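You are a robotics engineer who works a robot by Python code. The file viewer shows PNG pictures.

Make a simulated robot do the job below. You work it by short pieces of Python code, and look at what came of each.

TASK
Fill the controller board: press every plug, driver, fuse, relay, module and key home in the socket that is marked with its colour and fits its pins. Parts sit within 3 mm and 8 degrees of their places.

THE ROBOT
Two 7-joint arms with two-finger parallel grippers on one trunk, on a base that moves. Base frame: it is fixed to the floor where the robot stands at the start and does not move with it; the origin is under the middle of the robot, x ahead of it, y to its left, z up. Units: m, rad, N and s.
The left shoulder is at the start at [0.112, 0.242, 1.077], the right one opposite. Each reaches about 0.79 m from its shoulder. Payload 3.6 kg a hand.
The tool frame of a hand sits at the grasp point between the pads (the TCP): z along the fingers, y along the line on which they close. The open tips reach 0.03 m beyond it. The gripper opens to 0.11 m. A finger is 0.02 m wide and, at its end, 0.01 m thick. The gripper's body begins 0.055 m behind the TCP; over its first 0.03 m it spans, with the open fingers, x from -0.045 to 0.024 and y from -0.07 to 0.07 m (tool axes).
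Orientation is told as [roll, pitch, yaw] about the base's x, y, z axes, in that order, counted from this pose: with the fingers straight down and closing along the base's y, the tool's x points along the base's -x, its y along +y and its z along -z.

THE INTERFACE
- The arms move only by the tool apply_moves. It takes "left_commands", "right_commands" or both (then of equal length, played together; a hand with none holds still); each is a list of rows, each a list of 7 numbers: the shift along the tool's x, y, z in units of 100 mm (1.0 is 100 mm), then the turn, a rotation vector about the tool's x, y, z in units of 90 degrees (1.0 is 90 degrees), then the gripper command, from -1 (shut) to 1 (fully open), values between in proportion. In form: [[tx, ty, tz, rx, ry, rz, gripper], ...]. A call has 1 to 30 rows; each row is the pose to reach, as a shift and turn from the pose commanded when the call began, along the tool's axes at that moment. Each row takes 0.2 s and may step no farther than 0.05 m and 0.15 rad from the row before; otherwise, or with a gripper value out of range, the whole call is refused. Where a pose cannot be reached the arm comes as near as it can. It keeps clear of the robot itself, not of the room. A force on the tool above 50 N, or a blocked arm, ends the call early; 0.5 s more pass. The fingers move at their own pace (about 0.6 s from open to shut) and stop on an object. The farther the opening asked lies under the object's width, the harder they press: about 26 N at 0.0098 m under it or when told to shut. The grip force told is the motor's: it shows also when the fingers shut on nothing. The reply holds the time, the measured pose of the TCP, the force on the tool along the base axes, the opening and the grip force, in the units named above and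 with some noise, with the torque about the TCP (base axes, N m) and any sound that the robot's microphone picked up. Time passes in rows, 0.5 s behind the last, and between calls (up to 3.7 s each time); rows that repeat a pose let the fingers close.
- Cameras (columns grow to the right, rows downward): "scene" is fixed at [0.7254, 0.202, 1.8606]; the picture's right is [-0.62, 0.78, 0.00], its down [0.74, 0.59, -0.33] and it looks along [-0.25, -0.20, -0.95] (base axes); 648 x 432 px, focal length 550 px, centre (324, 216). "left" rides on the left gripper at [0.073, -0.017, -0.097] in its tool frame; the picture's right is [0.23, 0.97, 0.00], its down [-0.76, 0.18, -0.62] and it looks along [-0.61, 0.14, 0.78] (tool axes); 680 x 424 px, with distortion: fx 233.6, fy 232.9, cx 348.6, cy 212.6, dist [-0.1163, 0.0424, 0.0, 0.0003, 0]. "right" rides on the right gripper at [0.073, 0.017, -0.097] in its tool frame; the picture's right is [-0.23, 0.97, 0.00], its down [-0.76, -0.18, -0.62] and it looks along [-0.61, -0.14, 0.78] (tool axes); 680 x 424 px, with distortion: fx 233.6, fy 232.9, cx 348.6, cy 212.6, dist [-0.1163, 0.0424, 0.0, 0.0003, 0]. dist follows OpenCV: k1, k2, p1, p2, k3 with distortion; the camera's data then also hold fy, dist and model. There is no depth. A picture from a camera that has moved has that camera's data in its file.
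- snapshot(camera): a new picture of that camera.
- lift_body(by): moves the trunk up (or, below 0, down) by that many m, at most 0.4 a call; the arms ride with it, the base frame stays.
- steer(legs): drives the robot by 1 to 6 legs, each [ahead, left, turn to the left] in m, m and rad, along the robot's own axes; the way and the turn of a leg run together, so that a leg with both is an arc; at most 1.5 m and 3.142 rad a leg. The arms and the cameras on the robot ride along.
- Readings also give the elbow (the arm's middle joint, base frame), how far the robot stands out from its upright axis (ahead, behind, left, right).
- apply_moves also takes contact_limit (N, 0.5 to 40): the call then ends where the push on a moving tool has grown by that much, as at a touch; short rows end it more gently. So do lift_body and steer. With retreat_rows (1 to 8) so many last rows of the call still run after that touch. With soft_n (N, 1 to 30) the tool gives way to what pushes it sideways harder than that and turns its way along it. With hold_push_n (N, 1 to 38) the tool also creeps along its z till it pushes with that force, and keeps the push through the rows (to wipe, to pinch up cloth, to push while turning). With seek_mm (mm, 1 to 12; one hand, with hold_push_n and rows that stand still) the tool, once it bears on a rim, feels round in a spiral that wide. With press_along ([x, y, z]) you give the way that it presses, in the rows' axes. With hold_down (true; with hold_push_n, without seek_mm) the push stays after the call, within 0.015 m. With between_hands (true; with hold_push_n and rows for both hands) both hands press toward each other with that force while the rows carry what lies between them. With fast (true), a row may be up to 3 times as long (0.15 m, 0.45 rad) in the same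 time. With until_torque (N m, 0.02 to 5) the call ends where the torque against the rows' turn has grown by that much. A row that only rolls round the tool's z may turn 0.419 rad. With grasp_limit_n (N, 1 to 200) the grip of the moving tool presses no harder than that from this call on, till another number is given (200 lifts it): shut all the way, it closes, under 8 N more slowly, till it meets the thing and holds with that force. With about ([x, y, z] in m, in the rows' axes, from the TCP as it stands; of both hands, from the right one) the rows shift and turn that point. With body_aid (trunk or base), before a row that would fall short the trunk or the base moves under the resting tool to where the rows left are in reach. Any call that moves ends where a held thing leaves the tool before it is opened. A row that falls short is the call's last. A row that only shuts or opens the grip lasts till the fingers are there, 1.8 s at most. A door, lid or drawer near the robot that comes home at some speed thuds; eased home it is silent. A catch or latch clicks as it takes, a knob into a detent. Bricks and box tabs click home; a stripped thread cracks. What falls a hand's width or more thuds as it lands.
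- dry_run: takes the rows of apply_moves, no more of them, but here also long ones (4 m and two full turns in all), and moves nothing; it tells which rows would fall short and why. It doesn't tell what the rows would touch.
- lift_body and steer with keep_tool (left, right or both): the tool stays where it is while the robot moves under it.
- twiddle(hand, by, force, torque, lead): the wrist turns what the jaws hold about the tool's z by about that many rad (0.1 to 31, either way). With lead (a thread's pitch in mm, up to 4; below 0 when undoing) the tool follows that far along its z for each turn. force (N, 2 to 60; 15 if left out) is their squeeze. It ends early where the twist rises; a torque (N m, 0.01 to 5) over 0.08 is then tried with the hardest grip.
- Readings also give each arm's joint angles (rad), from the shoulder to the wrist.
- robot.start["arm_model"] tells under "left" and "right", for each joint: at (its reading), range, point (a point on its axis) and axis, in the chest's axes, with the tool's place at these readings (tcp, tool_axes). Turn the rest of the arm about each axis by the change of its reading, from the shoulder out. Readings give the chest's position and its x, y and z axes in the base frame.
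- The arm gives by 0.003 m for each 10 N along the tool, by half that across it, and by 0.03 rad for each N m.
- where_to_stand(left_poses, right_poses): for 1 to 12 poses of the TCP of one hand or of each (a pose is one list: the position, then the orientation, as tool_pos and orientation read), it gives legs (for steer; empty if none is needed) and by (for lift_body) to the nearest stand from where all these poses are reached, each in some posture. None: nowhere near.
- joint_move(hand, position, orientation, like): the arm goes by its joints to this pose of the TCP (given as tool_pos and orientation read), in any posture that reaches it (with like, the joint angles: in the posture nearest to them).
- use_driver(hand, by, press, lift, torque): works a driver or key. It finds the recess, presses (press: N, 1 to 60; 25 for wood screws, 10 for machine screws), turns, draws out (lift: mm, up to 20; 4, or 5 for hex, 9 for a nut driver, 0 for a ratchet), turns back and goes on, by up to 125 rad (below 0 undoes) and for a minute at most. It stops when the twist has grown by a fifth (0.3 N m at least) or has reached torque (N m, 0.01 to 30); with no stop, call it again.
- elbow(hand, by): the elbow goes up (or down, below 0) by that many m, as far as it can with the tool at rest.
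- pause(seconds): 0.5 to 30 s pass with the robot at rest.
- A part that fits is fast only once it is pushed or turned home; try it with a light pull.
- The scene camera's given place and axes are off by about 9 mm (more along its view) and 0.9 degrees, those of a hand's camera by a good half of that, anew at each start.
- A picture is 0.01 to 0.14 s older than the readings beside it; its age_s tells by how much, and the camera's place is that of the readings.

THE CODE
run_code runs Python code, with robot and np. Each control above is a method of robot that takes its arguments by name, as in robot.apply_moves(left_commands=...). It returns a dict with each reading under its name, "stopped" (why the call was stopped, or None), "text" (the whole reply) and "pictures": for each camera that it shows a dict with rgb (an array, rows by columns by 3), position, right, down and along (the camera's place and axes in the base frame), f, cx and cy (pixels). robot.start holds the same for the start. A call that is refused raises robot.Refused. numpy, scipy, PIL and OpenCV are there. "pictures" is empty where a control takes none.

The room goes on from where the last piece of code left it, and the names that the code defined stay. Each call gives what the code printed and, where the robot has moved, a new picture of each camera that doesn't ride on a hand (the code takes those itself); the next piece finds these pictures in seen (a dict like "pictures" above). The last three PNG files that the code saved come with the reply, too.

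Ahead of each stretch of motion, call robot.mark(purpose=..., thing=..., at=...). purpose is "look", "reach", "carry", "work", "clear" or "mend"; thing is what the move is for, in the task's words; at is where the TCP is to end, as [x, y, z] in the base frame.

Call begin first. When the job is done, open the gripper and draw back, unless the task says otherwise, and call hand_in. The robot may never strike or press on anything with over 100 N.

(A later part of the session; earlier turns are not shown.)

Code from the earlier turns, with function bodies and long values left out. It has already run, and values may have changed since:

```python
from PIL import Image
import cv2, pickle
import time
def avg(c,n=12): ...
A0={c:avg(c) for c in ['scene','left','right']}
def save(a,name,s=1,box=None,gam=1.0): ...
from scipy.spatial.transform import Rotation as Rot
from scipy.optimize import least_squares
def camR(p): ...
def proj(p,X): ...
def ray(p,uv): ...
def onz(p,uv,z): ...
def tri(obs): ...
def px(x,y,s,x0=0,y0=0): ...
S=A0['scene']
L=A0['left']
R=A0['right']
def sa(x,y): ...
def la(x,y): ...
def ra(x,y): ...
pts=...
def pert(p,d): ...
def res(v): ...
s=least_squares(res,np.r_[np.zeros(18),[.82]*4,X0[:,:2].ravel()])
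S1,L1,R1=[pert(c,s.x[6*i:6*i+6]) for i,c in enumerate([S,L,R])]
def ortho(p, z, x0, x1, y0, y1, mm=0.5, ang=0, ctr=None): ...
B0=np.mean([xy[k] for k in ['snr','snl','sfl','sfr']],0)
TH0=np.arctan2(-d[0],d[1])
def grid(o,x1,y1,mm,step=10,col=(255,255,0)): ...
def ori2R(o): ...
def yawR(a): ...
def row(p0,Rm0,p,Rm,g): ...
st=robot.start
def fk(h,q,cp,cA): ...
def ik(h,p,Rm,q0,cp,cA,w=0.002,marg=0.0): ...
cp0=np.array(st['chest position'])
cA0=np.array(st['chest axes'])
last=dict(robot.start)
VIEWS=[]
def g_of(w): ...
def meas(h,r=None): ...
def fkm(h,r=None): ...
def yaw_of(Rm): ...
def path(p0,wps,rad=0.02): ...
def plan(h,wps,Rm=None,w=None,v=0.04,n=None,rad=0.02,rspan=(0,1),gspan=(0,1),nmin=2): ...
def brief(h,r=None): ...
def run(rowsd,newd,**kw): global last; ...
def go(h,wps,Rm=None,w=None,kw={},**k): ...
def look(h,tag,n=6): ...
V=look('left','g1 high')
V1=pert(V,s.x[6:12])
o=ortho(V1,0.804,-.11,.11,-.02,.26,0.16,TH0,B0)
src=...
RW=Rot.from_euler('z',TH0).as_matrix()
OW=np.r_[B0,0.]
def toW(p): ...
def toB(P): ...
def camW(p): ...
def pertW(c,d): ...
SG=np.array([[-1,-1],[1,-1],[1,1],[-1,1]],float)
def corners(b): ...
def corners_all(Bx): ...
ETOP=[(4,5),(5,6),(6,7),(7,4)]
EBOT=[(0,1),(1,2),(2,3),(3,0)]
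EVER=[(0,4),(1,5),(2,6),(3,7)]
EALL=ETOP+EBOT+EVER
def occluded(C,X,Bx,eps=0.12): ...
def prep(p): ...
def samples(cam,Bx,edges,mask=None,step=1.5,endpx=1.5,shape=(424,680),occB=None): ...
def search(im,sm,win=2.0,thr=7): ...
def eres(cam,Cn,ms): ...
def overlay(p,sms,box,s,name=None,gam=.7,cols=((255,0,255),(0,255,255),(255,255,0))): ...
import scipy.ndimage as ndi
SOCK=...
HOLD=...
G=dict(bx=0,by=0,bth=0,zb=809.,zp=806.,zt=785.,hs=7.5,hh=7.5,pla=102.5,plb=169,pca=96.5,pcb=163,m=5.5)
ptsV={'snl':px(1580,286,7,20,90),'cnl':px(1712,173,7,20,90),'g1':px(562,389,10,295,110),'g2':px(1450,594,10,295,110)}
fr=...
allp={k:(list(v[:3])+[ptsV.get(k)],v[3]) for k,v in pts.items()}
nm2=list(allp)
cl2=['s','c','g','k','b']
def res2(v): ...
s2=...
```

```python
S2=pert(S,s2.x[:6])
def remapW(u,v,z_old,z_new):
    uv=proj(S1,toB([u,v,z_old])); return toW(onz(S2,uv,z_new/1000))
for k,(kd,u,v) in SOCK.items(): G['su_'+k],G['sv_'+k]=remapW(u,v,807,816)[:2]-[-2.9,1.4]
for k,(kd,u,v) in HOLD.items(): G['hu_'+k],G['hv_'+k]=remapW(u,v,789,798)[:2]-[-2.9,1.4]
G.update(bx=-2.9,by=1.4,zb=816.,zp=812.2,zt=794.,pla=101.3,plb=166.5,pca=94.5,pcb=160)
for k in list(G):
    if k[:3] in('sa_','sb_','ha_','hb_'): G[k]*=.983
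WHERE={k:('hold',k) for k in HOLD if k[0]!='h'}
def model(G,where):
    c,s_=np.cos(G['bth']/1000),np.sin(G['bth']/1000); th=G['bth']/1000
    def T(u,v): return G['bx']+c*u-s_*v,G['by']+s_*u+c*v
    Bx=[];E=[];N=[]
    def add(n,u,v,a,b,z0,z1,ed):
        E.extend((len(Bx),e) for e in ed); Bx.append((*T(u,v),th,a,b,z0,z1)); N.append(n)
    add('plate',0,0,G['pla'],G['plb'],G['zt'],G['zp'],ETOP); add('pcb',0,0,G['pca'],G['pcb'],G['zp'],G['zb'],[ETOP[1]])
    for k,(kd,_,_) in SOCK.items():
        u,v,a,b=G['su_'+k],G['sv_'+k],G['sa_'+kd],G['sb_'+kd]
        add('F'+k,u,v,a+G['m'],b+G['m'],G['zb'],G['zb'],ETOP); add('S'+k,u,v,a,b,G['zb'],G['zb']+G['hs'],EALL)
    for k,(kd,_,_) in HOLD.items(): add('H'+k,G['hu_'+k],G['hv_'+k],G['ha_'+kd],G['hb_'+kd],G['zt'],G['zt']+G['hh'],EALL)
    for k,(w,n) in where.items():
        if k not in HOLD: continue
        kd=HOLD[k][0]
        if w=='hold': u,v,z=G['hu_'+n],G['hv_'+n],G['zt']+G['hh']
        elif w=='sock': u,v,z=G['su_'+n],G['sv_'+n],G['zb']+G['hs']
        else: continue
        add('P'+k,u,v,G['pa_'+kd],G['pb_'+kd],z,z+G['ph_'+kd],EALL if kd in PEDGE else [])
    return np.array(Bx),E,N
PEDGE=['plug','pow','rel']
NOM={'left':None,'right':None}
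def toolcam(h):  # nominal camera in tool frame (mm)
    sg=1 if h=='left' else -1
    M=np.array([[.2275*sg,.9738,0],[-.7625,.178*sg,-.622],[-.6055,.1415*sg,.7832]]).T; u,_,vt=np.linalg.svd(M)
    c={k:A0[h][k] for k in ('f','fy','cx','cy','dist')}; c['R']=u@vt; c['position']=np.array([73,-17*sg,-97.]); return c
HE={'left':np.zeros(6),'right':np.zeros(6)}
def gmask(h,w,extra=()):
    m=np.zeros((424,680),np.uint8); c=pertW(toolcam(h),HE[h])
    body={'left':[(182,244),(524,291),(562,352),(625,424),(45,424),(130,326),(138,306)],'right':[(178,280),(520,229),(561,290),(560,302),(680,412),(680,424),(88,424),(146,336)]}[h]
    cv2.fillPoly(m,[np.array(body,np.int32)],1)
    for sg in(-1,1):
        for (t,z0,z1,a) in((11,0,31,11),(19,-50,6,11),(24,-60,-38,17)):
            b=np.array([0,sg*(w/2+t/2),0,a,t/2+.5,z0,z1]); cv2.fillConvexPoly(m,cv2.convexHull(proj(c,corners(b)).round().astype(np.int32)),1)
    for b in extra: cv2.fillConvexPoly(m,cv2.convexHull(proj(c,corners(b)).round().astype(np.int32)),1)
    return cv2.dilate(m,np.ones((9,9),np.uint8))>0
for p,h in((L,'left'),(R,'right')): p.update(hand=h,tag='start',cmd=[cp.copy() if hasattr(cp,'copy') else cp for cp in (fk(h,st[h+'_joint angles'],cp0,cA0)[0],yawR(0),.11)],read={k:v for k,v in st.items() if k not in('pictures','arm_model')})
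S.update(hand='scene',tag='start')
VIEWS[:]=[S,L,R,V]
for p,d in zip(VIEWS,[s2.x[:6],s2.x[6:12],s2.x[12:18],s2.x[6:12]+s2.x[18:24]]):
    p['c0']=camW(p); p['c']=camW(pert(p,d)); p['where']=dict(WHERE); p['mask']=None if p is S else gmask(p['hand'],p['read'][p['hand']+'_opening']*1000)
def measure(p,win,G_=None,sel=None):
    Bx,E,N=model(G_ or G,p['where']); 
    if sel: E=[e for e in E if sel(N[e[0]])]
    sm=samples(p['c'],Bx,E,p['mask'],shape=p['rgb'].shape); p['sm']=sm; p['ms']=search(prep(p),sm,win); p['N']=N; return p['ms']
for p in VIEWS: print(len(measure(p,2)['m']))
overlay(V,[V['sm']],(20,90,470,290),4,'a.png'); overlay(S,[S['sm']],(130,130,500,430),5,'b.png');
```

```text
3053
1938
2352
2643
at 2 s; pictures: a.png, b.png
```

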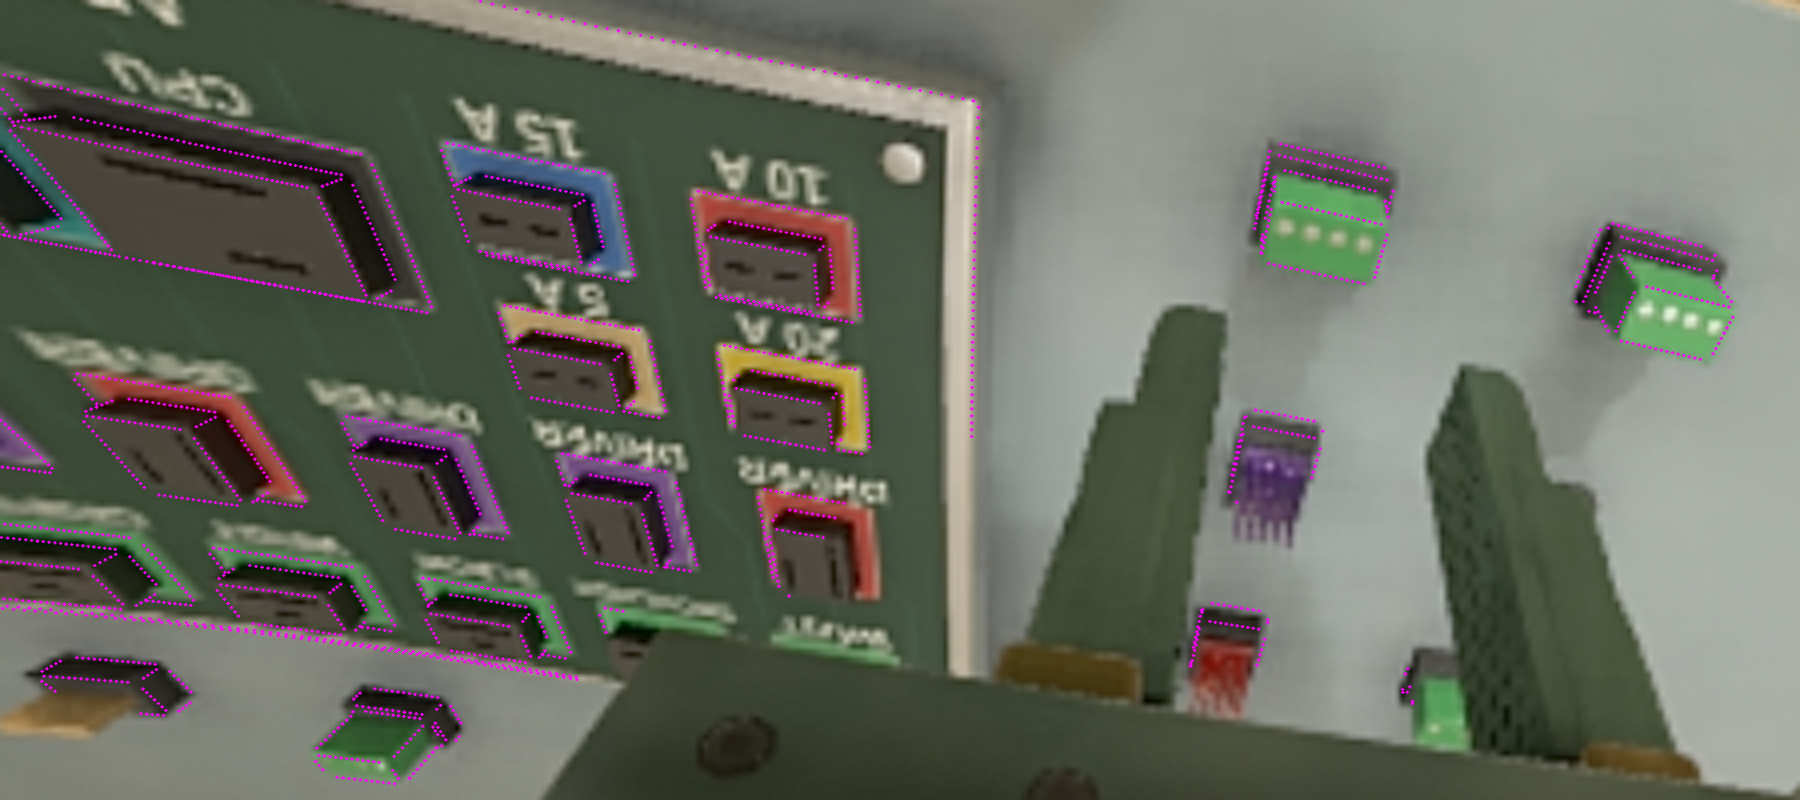

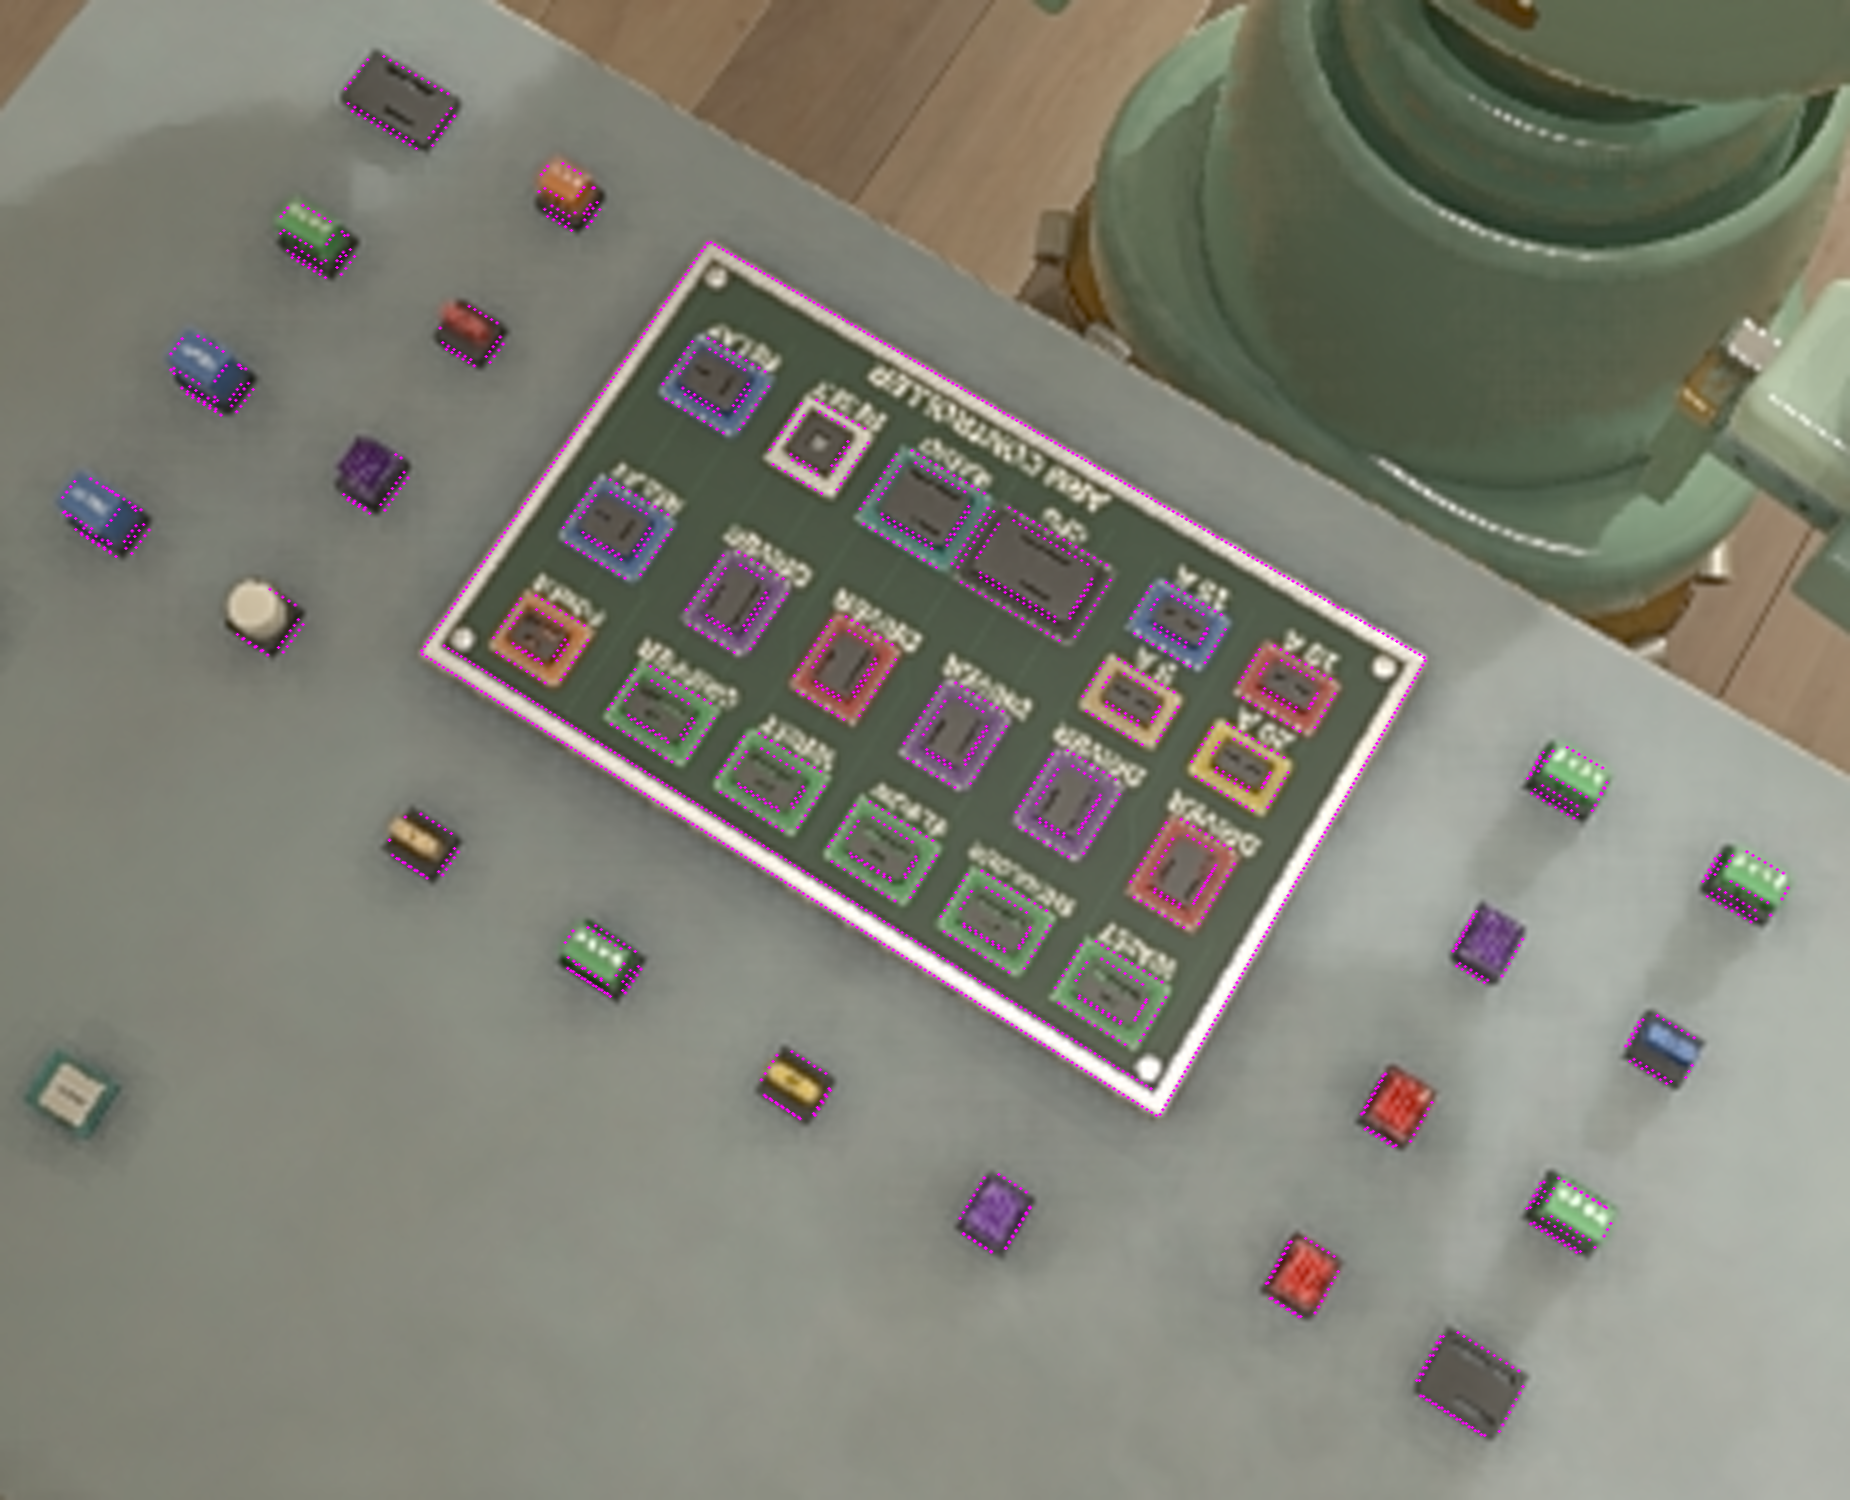

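```python
src2=r'''
HE['scene']=HE.get('scene',np.zeros(6))
def dpose(c0,c): return np.r_[c['position']-c0['position'],Rot.from_matrix(c0['R'].T@c['R']).as_rotvec()*1000]
def applyHE(c0,he,d=np.zeros(6)):
    q=dict(c0); q['position']=c0['position']+c0['R']@he[:3]+d[:3]; q['R']=c0['R']@Rot.from_rotvec(he[3:]/1000).as_matrix()@Rot.from_rotvec(d[3:]/1000).as_matrix(); return q
def ba(views,free,iters=4,win=1.5,sig=0.35,dsig=(0.7,2.5),hefree=True,verbose=True,sub=6.):
    G0=dict(G)
    for it in range(iters):
        hs=['scene','left','right']; nG=len(free); n=nG+18+6*len(views); Hh=np.zeros((n,n)); gg=np.zeros(n); cache={}; stats=[]
        for vi,p in enumerate(views):
            h=p['hand']; p.setdefault('d',np.zeros(6)); p['c']=applyHE(p['c0'],HE[h],p['d'])
            ms=measure(p,win); key=str(sorted(p['where'].items()))
            if key not in cache:
                C0=corners_all(model(G,p['where'])[0]); D=[]
                for k in free:
                    G2=dict(G); G2[k]+=.01; D.append((corners_all(model(G2,p['where'])[0])-C0)/.01)
                cache[key]=(C0,np.array(D))
            C0,D=cache[key]
            X=C0[ms['bi'],ms['a']]*(1-ms['t'])+C0[ms['bi'],ms['b']]*ms['t']
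            f=lambda c,X:((proj(c,X)-ms['m'])*ms['n']).sum(1)
            r=f(p['c'],X); J=np.zeros((len(r),n))
            if nG:
                JX=np.stack([(f(p['c'],X+e*.01)-r)/.01 for e in np.eye(3)],1)
                dX=D[:,ms['bi'],ms['a']]*(1-ms['t'])+D[:,ms['bi'],ms['b']]*ms['t']; J[:,:nG]=np.einsum('gnk,nk->ng',dX,JX)
            o=nG+6*hs.index(h); o2=nG+18+6*vi
            for j,e in enumerate(np.eye(6)):
                J[:,o+j]=(f(applyHE(p['c0'],HE[h]+e*.01,p['d']),X)-r)/.01; J[:,o2+j]=(f(applyHE(p['c0'],HE[h],p['d']+e*.01),X)-r)/.01
            w=ms['w']**2/(1+(r/sig)**2)/sig**2/sub
            Hh+=J.T@(J*w[:,None]); gg+=J.T@(w*r); stats.append((len(r),round(float(np.median(np.abs(r))),3))); ms['r']=r
            sg=np.repeat(p.get('dsig',dsig if h!='scene' else (.01,.01)),3); ii=np.arange(o2,o2+6); Hh[ii,ii]+=1/sg**2; gg[ii]+=p['d']/sg**2
        for j,k in enumerate(free): Hh[j,j]+=1/3.**2; gg[j]+=(G[k]-G0[k])/3.**2
        for j,h in enumerate(hs):
            mu,Hp=HEP[h]; ii=np.arange(nG+6*j,nG+6*j+6)
            if hefree: Hh[np.ix_(ii,ii)]+=Hp; gg[ii]+=Hp@(HE[h]-mu)
            else: Hh[ii,ii]+=1e8
        dx=-np.linalg.solve(Hh,gg)
        for j,k in enumerate(free): G[k]+=dx[j]
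        for j,h in enumerate(hs): HE[h]=HE[h]+dx[nG+6*j:nG+6*j+6]
        for vi,p in enumerate(views): p['d']=p['d']+dx[nG+18+6*vi:nG+24+6*vi]; p['c']=applyHE(p['c0'],HE[p['hand']],p['d'])
    if verbose: print(stats,'step',np.abs(dx).max().round(3))
    return np.linalg.inv(Hh)
HEP={'scene':(np.zeros(6),np.diag(1/np.array([7,7,9,11,11,11.])**2)),'left':(np.zeros(6),np.diag(1/np.array([3,3,3,6,6,6.])**2)),'right':(np.zeros(6),np.diag(1/np.array([3,3,3,6,6,6.])**2))}
def showG(pre): print({k:round(float(v),2) for k,v in G.items() if k.startswith(pre)})
'''
exec(src2)
for p in VIEWS[:3]:
    d=dpose(p['c0'],p['c']); HE[p['hand']]=np.r_[p['c0']['R'].T@d[:3],d[3:]]; p['d']=np.zeros(6)
V['d']=dpose(applyHE(V['c0'],HE['left']),V['c'])
FREE=[k for k in G if k not in('pcb',) and not (k[:3] in('pa_','pb_','ph_') and k[3:] not in PEDGE)]
t=time.time()
cov=ba(VIEWS,FREE,4,2.0); cov=ba(VIEWS,FREE,6,1.3); print(time.time()-t)
print(HE,[p['d'] for p in VIEWS]); showG(('b','z','hs','hh','pl','pc','m')); showG(('sa','sb','ha','hb','pa','pb','ph')); showG(('su','sv')); showG(('hu','hv'))
def tcam(h): return applyHE(toolcam(h),HE[h])
def fingerB(w,a=10,tip=30,t=10): return np.array([[0,sg*(w/2+t/2),0,a,t/2,-20,tip] for sg in(-1,1)])
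sm=samples(tcam('left'),fingerB(35.9),[(i,e) for i in(0,1) for e in EALL])
overlay(V,[V['sm'],sm],(260,110,470,290),8,'a.png');
sm=samples(tcam('left'),fingerB(110.1),[(i,e) for i in(0,1) for e in EALL])
overlay(L,[sm],(170,130,530,300),5,'b.png');
```

```text
[(3116, 0.136), (1965, 0.334), (2393, 0.28), (2773, 0.334)] step 1.037
[(2960, 0.12), (1830, 0.3), (2184, 0.237), (2675, 0.265)] step 0.185
9.446717023849487
{'left': array([-0.9397, -3.0663, -0.8066, -3.5141,  1.8193, -1.3876]), 'right': array([ 2.5082,  1.7748, -0.6146, -4.317 ,  1.6523,  1.8418]), 'scene': array([ -2.2584,  -1.6561,  12.3339,  -9.5807, -21.9672,   3.9948])} [array([-0., -0., -0., -0., -0.,  0.]), array([-0.0901,  0.6107,  0.3603, -0.4392,  0.0152, -0.6586]), array([ 0.0981,  0.1097,  0.0862, -0.7495,  0.2868,  0.3198]), array([ 0.0192, -0.6821, -0.4294, -0.1708,  0.3006,  0.4177])]
{'bx': -3.16, 'by': 0.95, 'bth': -0.55, 'zb': 815.94, 'zp': 812.5, 'zt': 796.12, 'hs': 7.36, 'hh': 7.88, 'pla': 101.15, 'plb': 166.9, 'pca': 95.42, 'pcb': 160.0, 'm': 5.64}
{'sa_plug': 7.9, 'sb_plug': 13.04, 'ha_plug': 10.03, 'hb_plug': 13.49, 'sa_pow': 7.88, 'sb_pow': 10.48, 'ha_pow': 10.27, 'hb_pow': 10.45, 'sa_drv': 11.73, 'sb_drv': 9.34, 'ha_drv': 12.36, 'hb_drv': 10.11, 'sa_rel': 9.79, 'sb_rel': 13.0, 'ha_rel': 9.96, 'hb_rel': 12.42, 'sa_fuse': 6.55, 'sb_fuse': 10.99, 'ha_fuse': 10.01, 'hb_fuse': 11.61, 'sa_cpu': 12.83, 'sb_cpu': 21.61, 'ha_cpu': 12.85, 'hb_cpu': 21.86, 'sa_radio': 12.39, 'sb_radio': 15.91, 'ha_radio': 13.15, 'hb_radio': 16.33, 'sa_key': 10.05, 'sb_key': 10.39, 'ha_key': 11.01, 'hb_key': 12.23, 'pa_plug': 6.24, 'pb_plug': 11.22, 'ph_plug': 16.35, 'pa_pow': 6.52, 'pb_pow': 8.66, 'ph_pow': 16.35, 'pa_drv': 10.0, 'pb_drv': 7.6, 'ph_drv': 18.0, 'pa_rel': 7.96, 'pb_rel': 10.04, 'ph_rel': 22.74, 'pa_fuse':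 3.0, 'pb_fuse': 9.5, 'ph_fuse': 16.0, 'pa_key': 9.0, 'pb_key': 9.0, 'ph_key': 16.0}
{'su_waist': 72.93, 'sv_waist': 128.96, 'su_shoulder': 72.85, 'sv_shoulder': 78.69, 'su_elbow': 72.99, 'sv_elbow': 28.34, 'su_wrist': 73.15, 'sv_wrist': -21.93, 'su_gripper': 73.04, 'sv_gripper': -72.41, 'su_power': 72.89, 'sv_power': -128.84, 'su_d1': 20.72, 'sv_d1': 128.94, 'su_d2': 20.82, 'sv_d2': 78.47, 'su_d3': 20.8, 'sv_d3': 28.15, 'su_d4': 20.63, 'sv_d4': -22.11, 'su_d5': 20.56, 'sv_d5': -72.19, 'su_rel1': 20.46, 'sv_rel1': -128.71, 'su_rel2': -49.72, 'sv_rel2': -128.52, 'su_f20': -25.57, 'sv_f20': 127.15, 'su_f5': -25.54, 'sv_f5': 78.6, 'su_f10': -61.9, 'sv_f10': 127.14, 'su_f15': -61.89, 'sv_f15': 78.83, 'su_cpu': -49.82, 'sv_cpu': 20.77, 'su_radio': -50.03, 'sv_radio': -30.06, 'su_reset': -49.61, 'sv_reset': -79.23}
{'hu_g1': -90.23, 'hv_g1': 235.8, 'hu_g2': -90.29, 'hv_g2': 311.5, 'hu_g3': 50.92, 'hv_g3': 311.52, 'hu_g4': 161.73, 'hv_g4': -42.07, 'hu_g5': -18.83, 'hv_g5': -308.85, 'hu_or': -90.12, 'hv_or': -230.02, 'hu_p1': -19.5, 'hv_p1': 239.27, 'hu_r1': 51.17, 'hv_r1': 239.4, 'hu_r2': 121.59, 'hv_r2': 239.64, 'hu_p2': 161.91, 'hv_p2': 133.38, 'hu_p3': 51.01, 'hv_p3': -229.36, 'hu_b1': 50.81, 'hv_b1': -307.6, 'hu_b2': 121.32, 'hv_b2': -308.0, 'hu_fb': -19.57, 'hv_fb': 313.29, 'hu_fy': 162.01, 'hv_fy': 46.02, 'hu_ft': 162.02, 'hv_ft': -125.6, 'hu_fr': -19.76, 'hv_fr': -230.73, 'hu_key': 121.95, 'hv_key': -229.94, 'hu_hcpu': -89.96, 'hv_hcpu': -317.09, 'hu_hradio': 121.72, 'hv_hradio': 308.86}
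at 2 s; pictures: a.png, b.png
```

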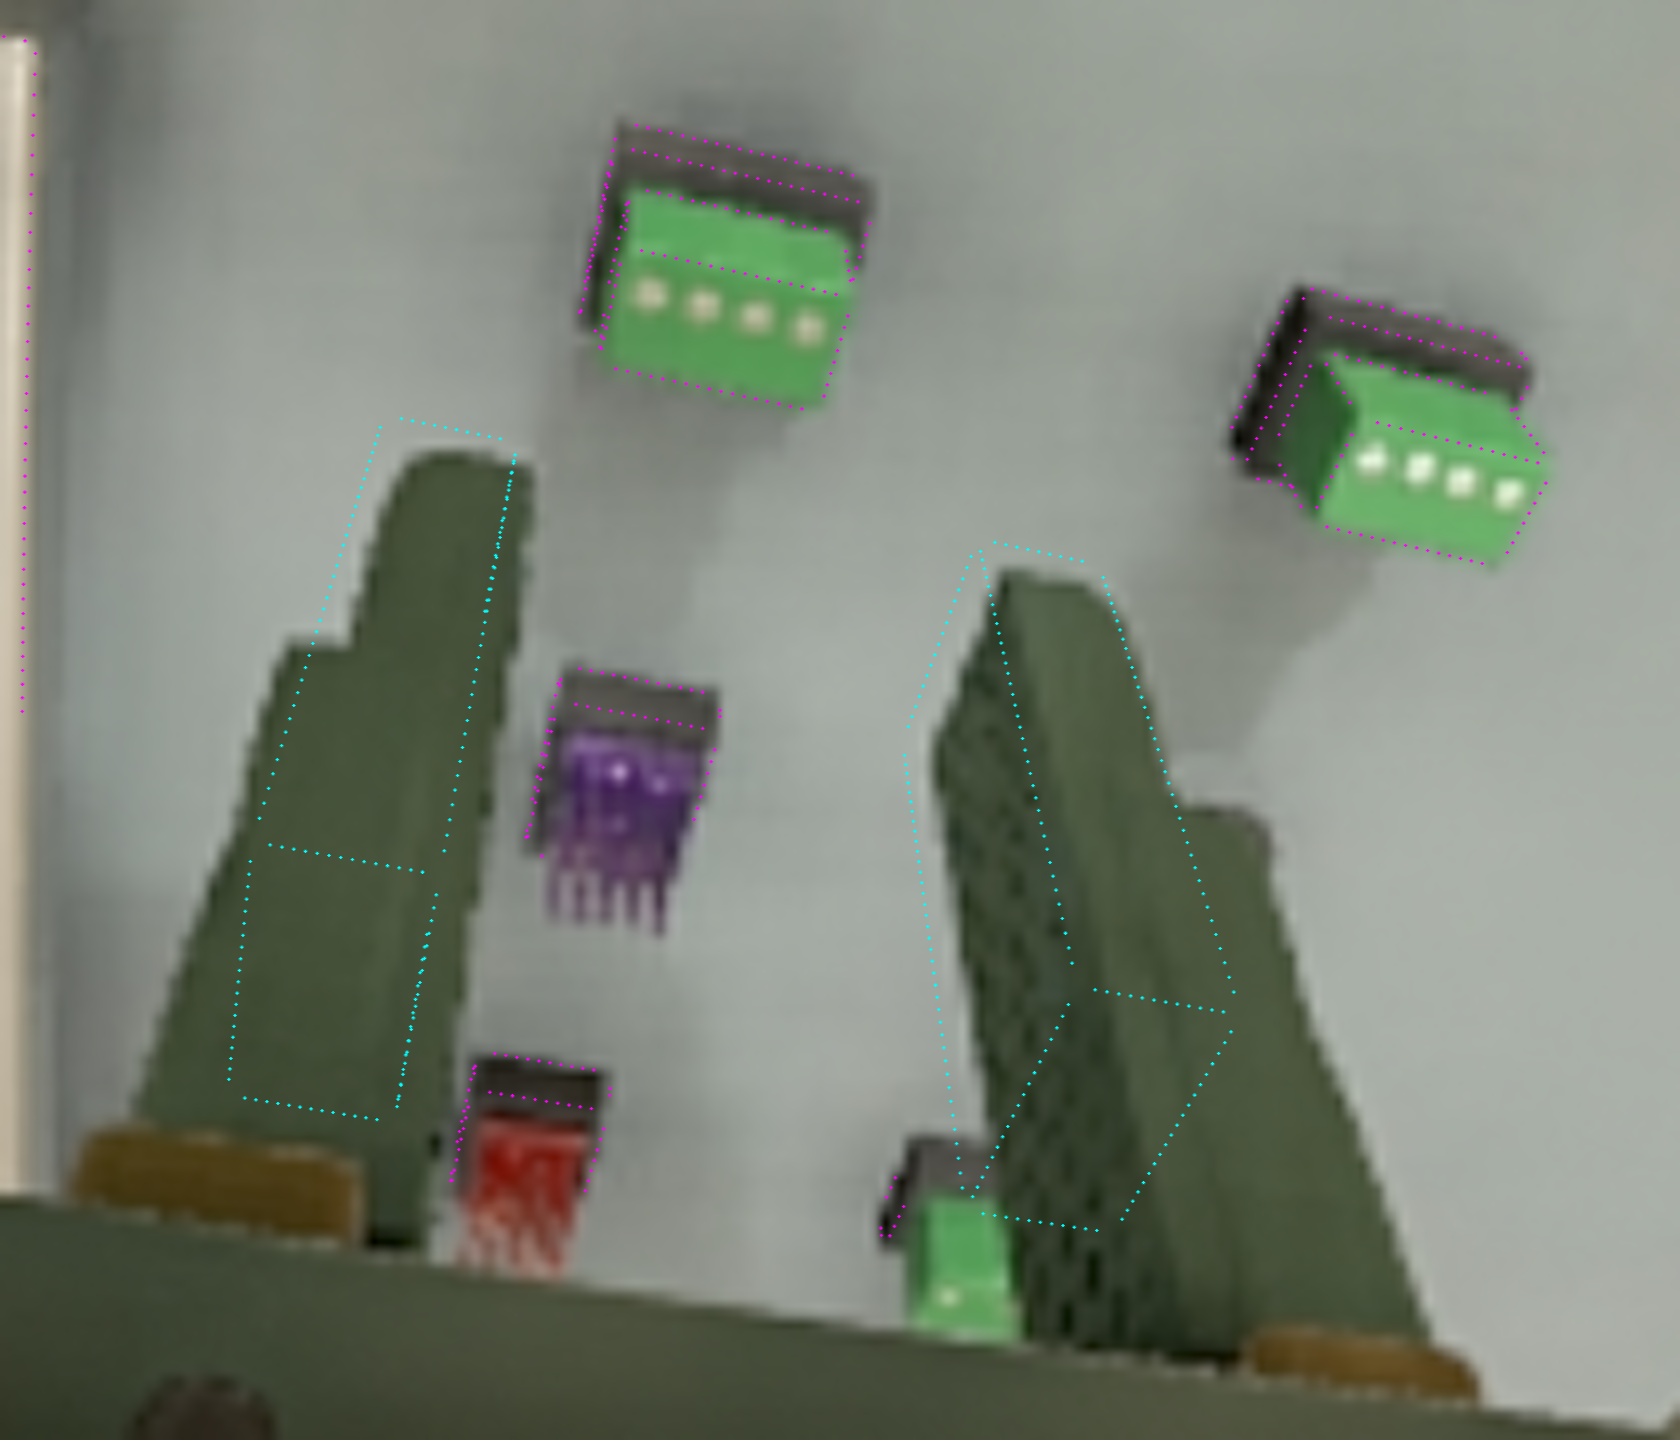

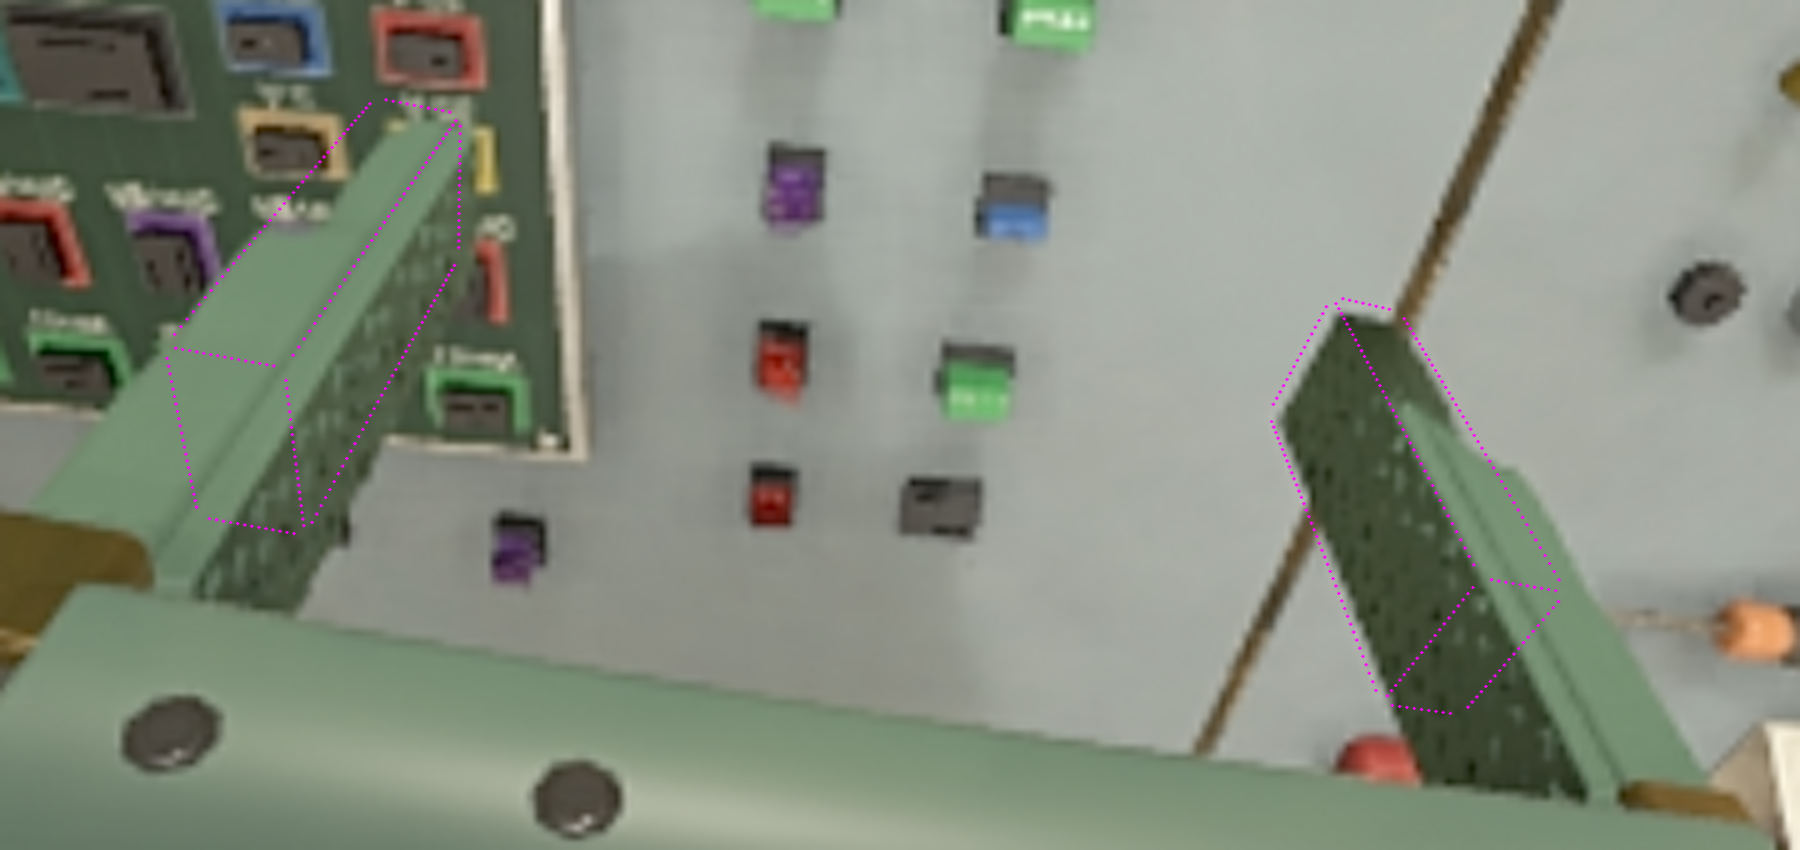

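```python
# finger edges: box0 is -y finger (inner face +y side: corners 2,3 / 6,7), box1 is +y finger (inner face: 0,1 / 4,5); tool z: z0=-20 .. z1=tip
FE=[(0,(2,6)),(0,(3,7)),(0,(6,7)),(1,(0,4)),(1,(1,5)),(1,(4,5))]
def fingerB(w,a=10,tip=30,t=5,z0=-38): return np.array([[0,sg*(w/2+t/2),0,a,t/2,z0,tip] for sg in(-1,1)])
FE+= [(0,(5,6)),(1,(5,6))]
BODY={'left':[(182,244),(524,291),(562,352),(625,424),(45,424),(130,326),(138,306)],'right':[(178,280),(520,229),(561,290),(560,302),(680,412),(680,424),(88,424),(146,336)]}
def bmask(h):
    m=np.zeros((424,680),np.uint8); cv2.fillPoly(m,[np.array(BODY[h],np.int32)],1); return cv2.dilate(m,np.ones((7,7),np.uint8))>0
def fitfing(h,vs,x0,wins=(3,2,1.3,1.0,1.0)):
    x=np.array(x0,float)
    for win in wins:
        c=applyHE(toolcam(h),x[:6]); M=[]
        for p in vs:
            w=p['read'][h+'_opening']*1000
            sm=samples(c,fingerB(w+x[8],x[6],x[7]),FE,bmask(h)); p['fsm']=sm; M.append(search(prep(p),sm,win,9))
        def f(x):
            c=applyHE(toolcam(h),x[:6]); r=np.concatenate([eres(c,corners_all(fingerB(p['read'][h+'_opening']*1000+x[8],x[6],x[7])),m) for p,m in zip(vs,M)])
            r=r/.35; r=np.sign(r)*np.sqrt(np.log1p(r*r))/2
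            return np.r_[r,x[:3]/4,x[3:6]/8,(x[6]-10)/.7,(x[7]-30)/1.5,x[8]/.3]
        s_=least_squares(f,x); x=s_.x
    print(x,np.sqrt(np.diag(np.linalg.inv(s_.jac.T@s_.jac)))); return x
kp=[(V,35.9,[(10,-1,30),px(533,467,8,260,110)]),(V,35.9,[(10,1,30),px(1001,567,8,260,110)]),(V,35.9,[(-10,1,30),px(931,750,8,260,110)]),(L,110.1,[(10,1,30),px(1338,314,5,170,130)]),(L,110.1,[(-10,1,30),px(1279,421,5,170,130)]),(L,110.1,[(10,-1,30),px(470,128,5,170,130)])]
f=lambda x:np.r_[np.concatenate([proj(applyHE(toolcam('left'),x),[a[0],a[1]*w/2,a[2]])-uv for p,w,(a,uv) in kp])/.5,x[:3]/4,x[3:]/8]
s3=least_squares(f,np.zeros(6)); print(s3.x,s3.fun)
FX={'left':fitfing('left',[L,V],np.r_[s3.x,10,30,0])}
overlay(V,[V['fsm']],(260,150,470,290),8,'a.png'); overlay(L,[L['fsm']],(170,130,530,300),5,'b.png');
for p in(L,V,R):
    h=p['hand']; pt,Rt=meas(h,p['read']); print(h,Rt.T@(p['position']-pt)*1000,Rot.from_matrix(toolcam(h)['R'].T@Rt.T@camR(p)).as_rotvec()*1000)
```

```text
[-2.5912 -5.2132 -0.9501 -6.4929  2.553  -0.2458] [ 1.0655 -0.4963 -1.0956 -1.6926 -2.6875  2.8652  1.8727 -2.1893 -0.3548  1.3859  0.9908  0.3038 -0.6478 -1.3033 -0.2375 -0.8116  0.3191 -0.0307]
[-3.7491 -4.2363 -3.2215 -3.2497  7.5795 -4.8819  9.6254 29.9838  0.7939] [0.2191 0.9472 1.1287 2.6063 1.5777 1.3292 0.0581 1.4055 0.1336]
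left [ 72.0203 -18.9279 -98.6721] [0.8655 0.3967 0.1179]
left [ 72.1915 -19.2212 -96.1446] [-0.3037  1.4891 -2.3455]
right [ 74.7949  16.     -97.3506] [-1.8141  0.523   0.3131]
at 2 s; pictures: a.png, b.png
```

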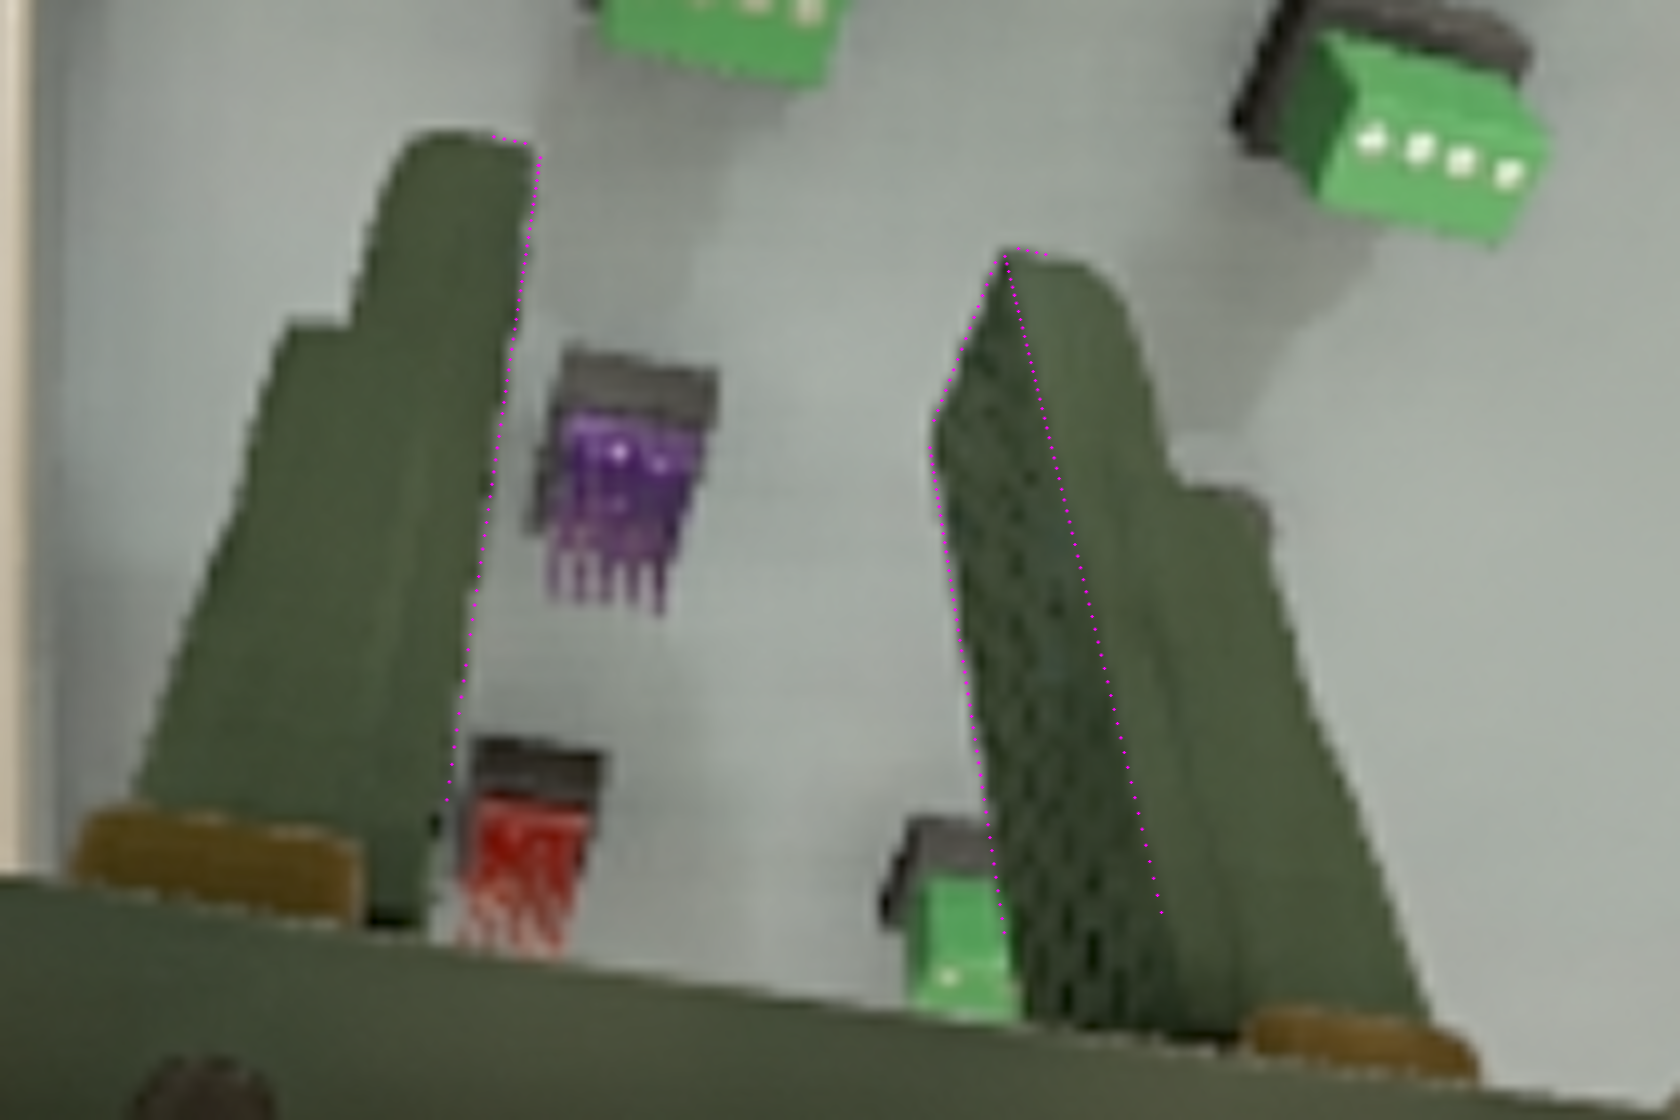

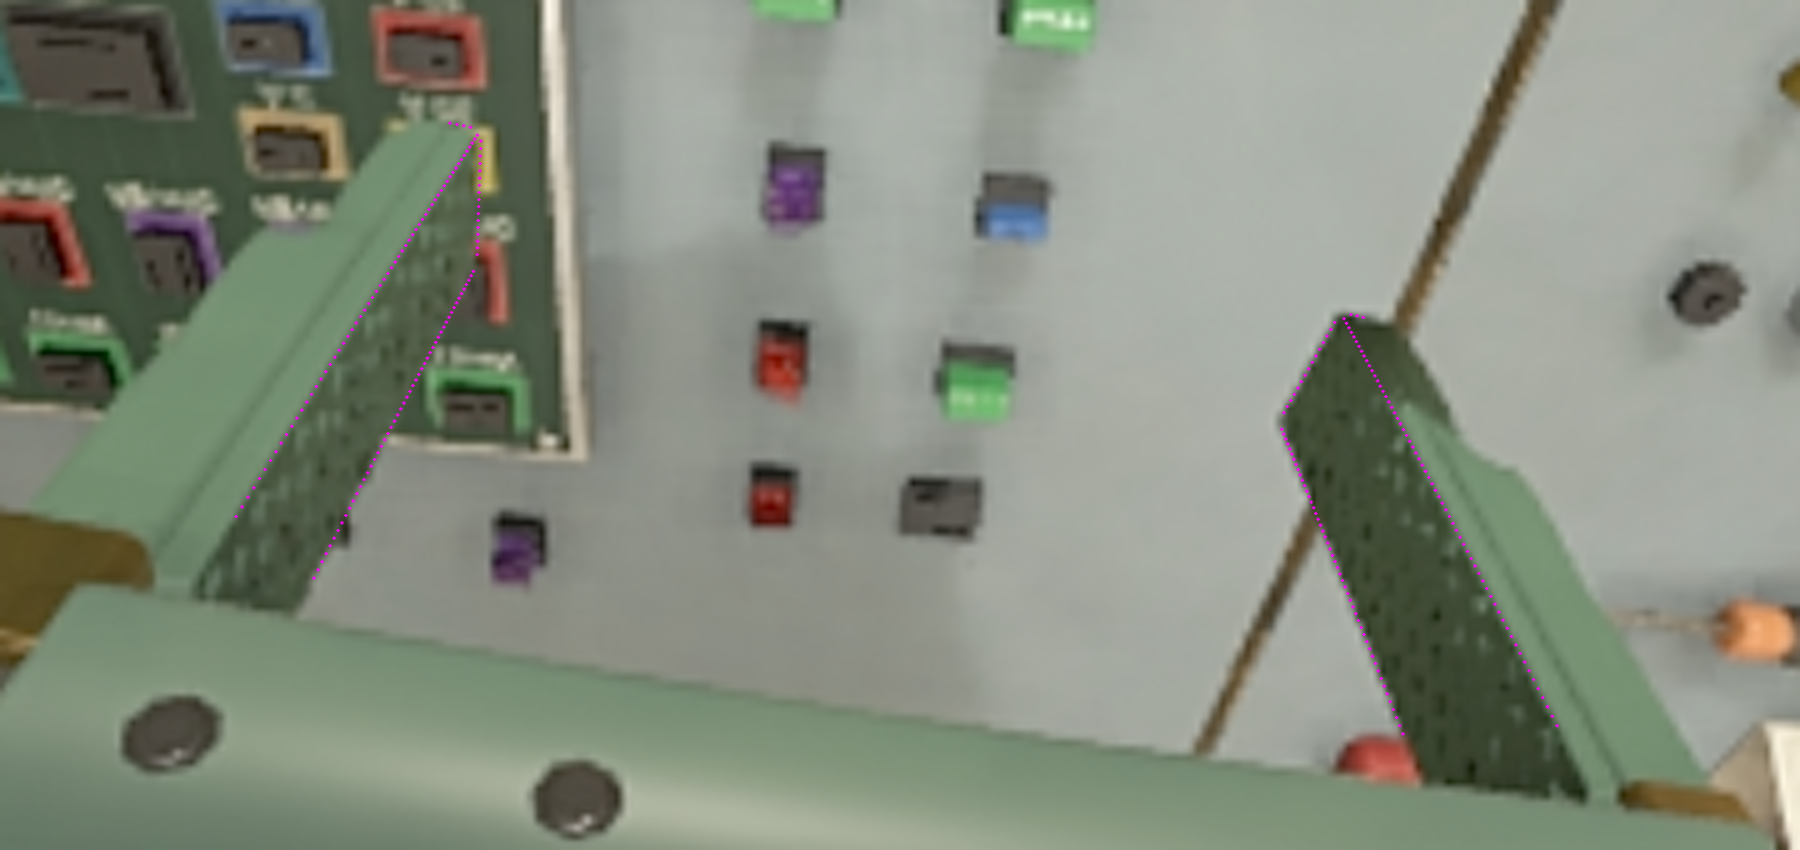

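```python
def tcam(h): return applyHE(toolcam(h),FX[h][:6])
def vistool(p):
    ct=tcam(p['hand']); Rt=p['c']['R']@ct['R'].T; return p['c']['position']-Rt@ct['position'],Rt
def gmask(h,w,extra=()):
    m=np.zeros((424,680),np.uint8); c=tcam(h) if h in FX else toolcam(h)
    cv2.fillPoly(m,[np.array(BODY[h],np.int32)],1)
    for sg in(-1,1):
        for (t,z0,z1,a) in((9,0,30.3,10),(15,-50,5,10),(22,-60,-38,16)):
            b=np.array([0,sg*(w/2+t/2),0,a,t/2,z0,z1]); cv2.fillConvexPoly(m,cv2.convexHull(proj(c,corners(b)).round().astype(np.int32)),1)
    for b in extra: cv2.fillConvexPoly(m,cv2.convexHull(proj(c,corners(b)).round().astype(np.int32)),1)
    return cv2.dilate(m,np.ones((7,7),np.uint8))>0
def posefit(p,wins=(3,2,1.3,1.3,1.0),sel=None):
    c0=p['c']; x=np.zeros(6); Cn=corners_all(model(G,p['where'])[0])
    for win in wins:
        ms=measure(p,win,sel=sel)
        s_=least_squares(lambda x:np.r_[eres(pertW(c0,x),Cn,ms),x*0.05],x,loss='cauchy',f_scale=max(.35,win/4)); x=s_.x; p['c']=pertW(c0,x)
    p['d']=dpose(applyHE(p['c0'],HE[p['hand']]),p['c']); return len(ms['m']),float(np.median(np.abs(s_.fun)))
def tipW(p):
    P_,Rt=vistool(p); return P_+Rt@[0,0,25.]
def report(p):
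    h=p['hand']; P_,Rt=vistool(p); T=tipW(p); e=yaw_of(Rt)*1000
    pm,Rm=meas(h,p['read']); pc,Rc=p['cmd'][:2]
    p['off']=T-toW(pc+Rc@[0,0,.025]); p['eoff']=e-yaw_of(RW.T@Rc)*1000
    print(p['tag'],'vis pt',T.round(2),'ori',e.round(1),'| vis-cmd',p['off'].round(2),p['eoff'].round(1),'| vis-meas',(T-toW(pm+Rm@[0,0,.025])).round(2),(e-yaw_of(RW.T@Rm)*1000).round(1),'| d',p['d'].round(1))
def localize(h,tag,extra=(),n=5):
    p=look(h,tag,n); p['c0']=camW(p); p['c']=applyHE(p['c0'],HE[h]); p['where']=dict(WHERE); p['mask']=gmask(h,last[h+'_opening']*1000,extra)
    print('fit',posefit(p)); report(p); return p
def boardW(u,v):
    c,s_=np.cos(G['bth']/1000),np.sin(G['bth']/1000); return np.array([G['bx']+c*u-s_*v,G['by']+s_*u+c*v])
def holdW(k): return np.r_[boardW(G['hu_'+k],G['hv_'+k]),G['zt']+G['hh']]
def sockW(k): return np.r_[boardW(G['su_'+k],G['sv_'+k]),G['zb']+G['hs']]
report(L);report(V)
# point 25 mm along the tool (5 mm above the tips) goes to T
def cmd_for(T,off): return toB(np.asarray(T)-off+[0,0,25.])
T=holdW('g1')+[0,0,8]; print(T)
pg=cmd_for(T,V['off']); print(pg)
robot.mark(purpose='reach',thing='green plug',at=list(pg))
go('left',[pg+[0,0,.02],pg],yawR(TH0),0.034,v=0.025)
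V2=localize('left','g1 grasp')
overlay(V2,[V2['sm']],(130,110,480,300),5,'a.png');
```

```text
start vis pt [-128.46  264.69 1030.45] ori [  -2.3   -1.4 -122.3] | vis-cmd [3.87 0.84 0.  ] [-2.3 -1.4 -4.6] | vis-meas [2.83 0.91 0.85] [-2.3 -0.4 -5.6] | d [-0.1  0.6  0.4 -0.4  0.  -0.7]
g1 high vis pt [-88.33 239.55 868.71] ori [-1.9 -3.2 -6.3] | vis-cmd [ 4.37  0.07 -1.29] [-1.9 -3.2 -6.3] | vis-meas [ 2.78 -0.15 -2.39] [-1.9 -1.2 -3.7] | d [ 0.  -0.7 -0.4 -0.2  0.3  0.4]
[-93.2635 236.8009 812.0061]
[0.4284 0.2277 0.8383]
t 3.5 left cmd [0.4284 0.2277 0.8383] meas [0.4286 0.2268 0.8387] fk [0.4274 0.2267 0.839 ] ori [0.0, 0.001, 0.118] F [0.8, -0.8, -0.2] T [0.0, 0.02, 0.01] open 0.0349 grip 0.0 stop None
    ["left joints allow a turn about the tool's z of: [5.411, -1.222]"]
fit (1782, 0.2262521042547566)
g1 grasp vis pt [-93.64 236.64 811.95] ori [-1.9 -1.3 -5.1] | vis-cmd [ 3.99 -0.09 -1.35] [-1.9 -1.3 -5.1] | vis-meas [ 3.95  0.82 -1.75] [-1.9 -2.3 -5.5] | d [-0.3 -0.7 -1.9 -0.6  0.4  0.9]
at 4 s; pictures: scene, a.png
```

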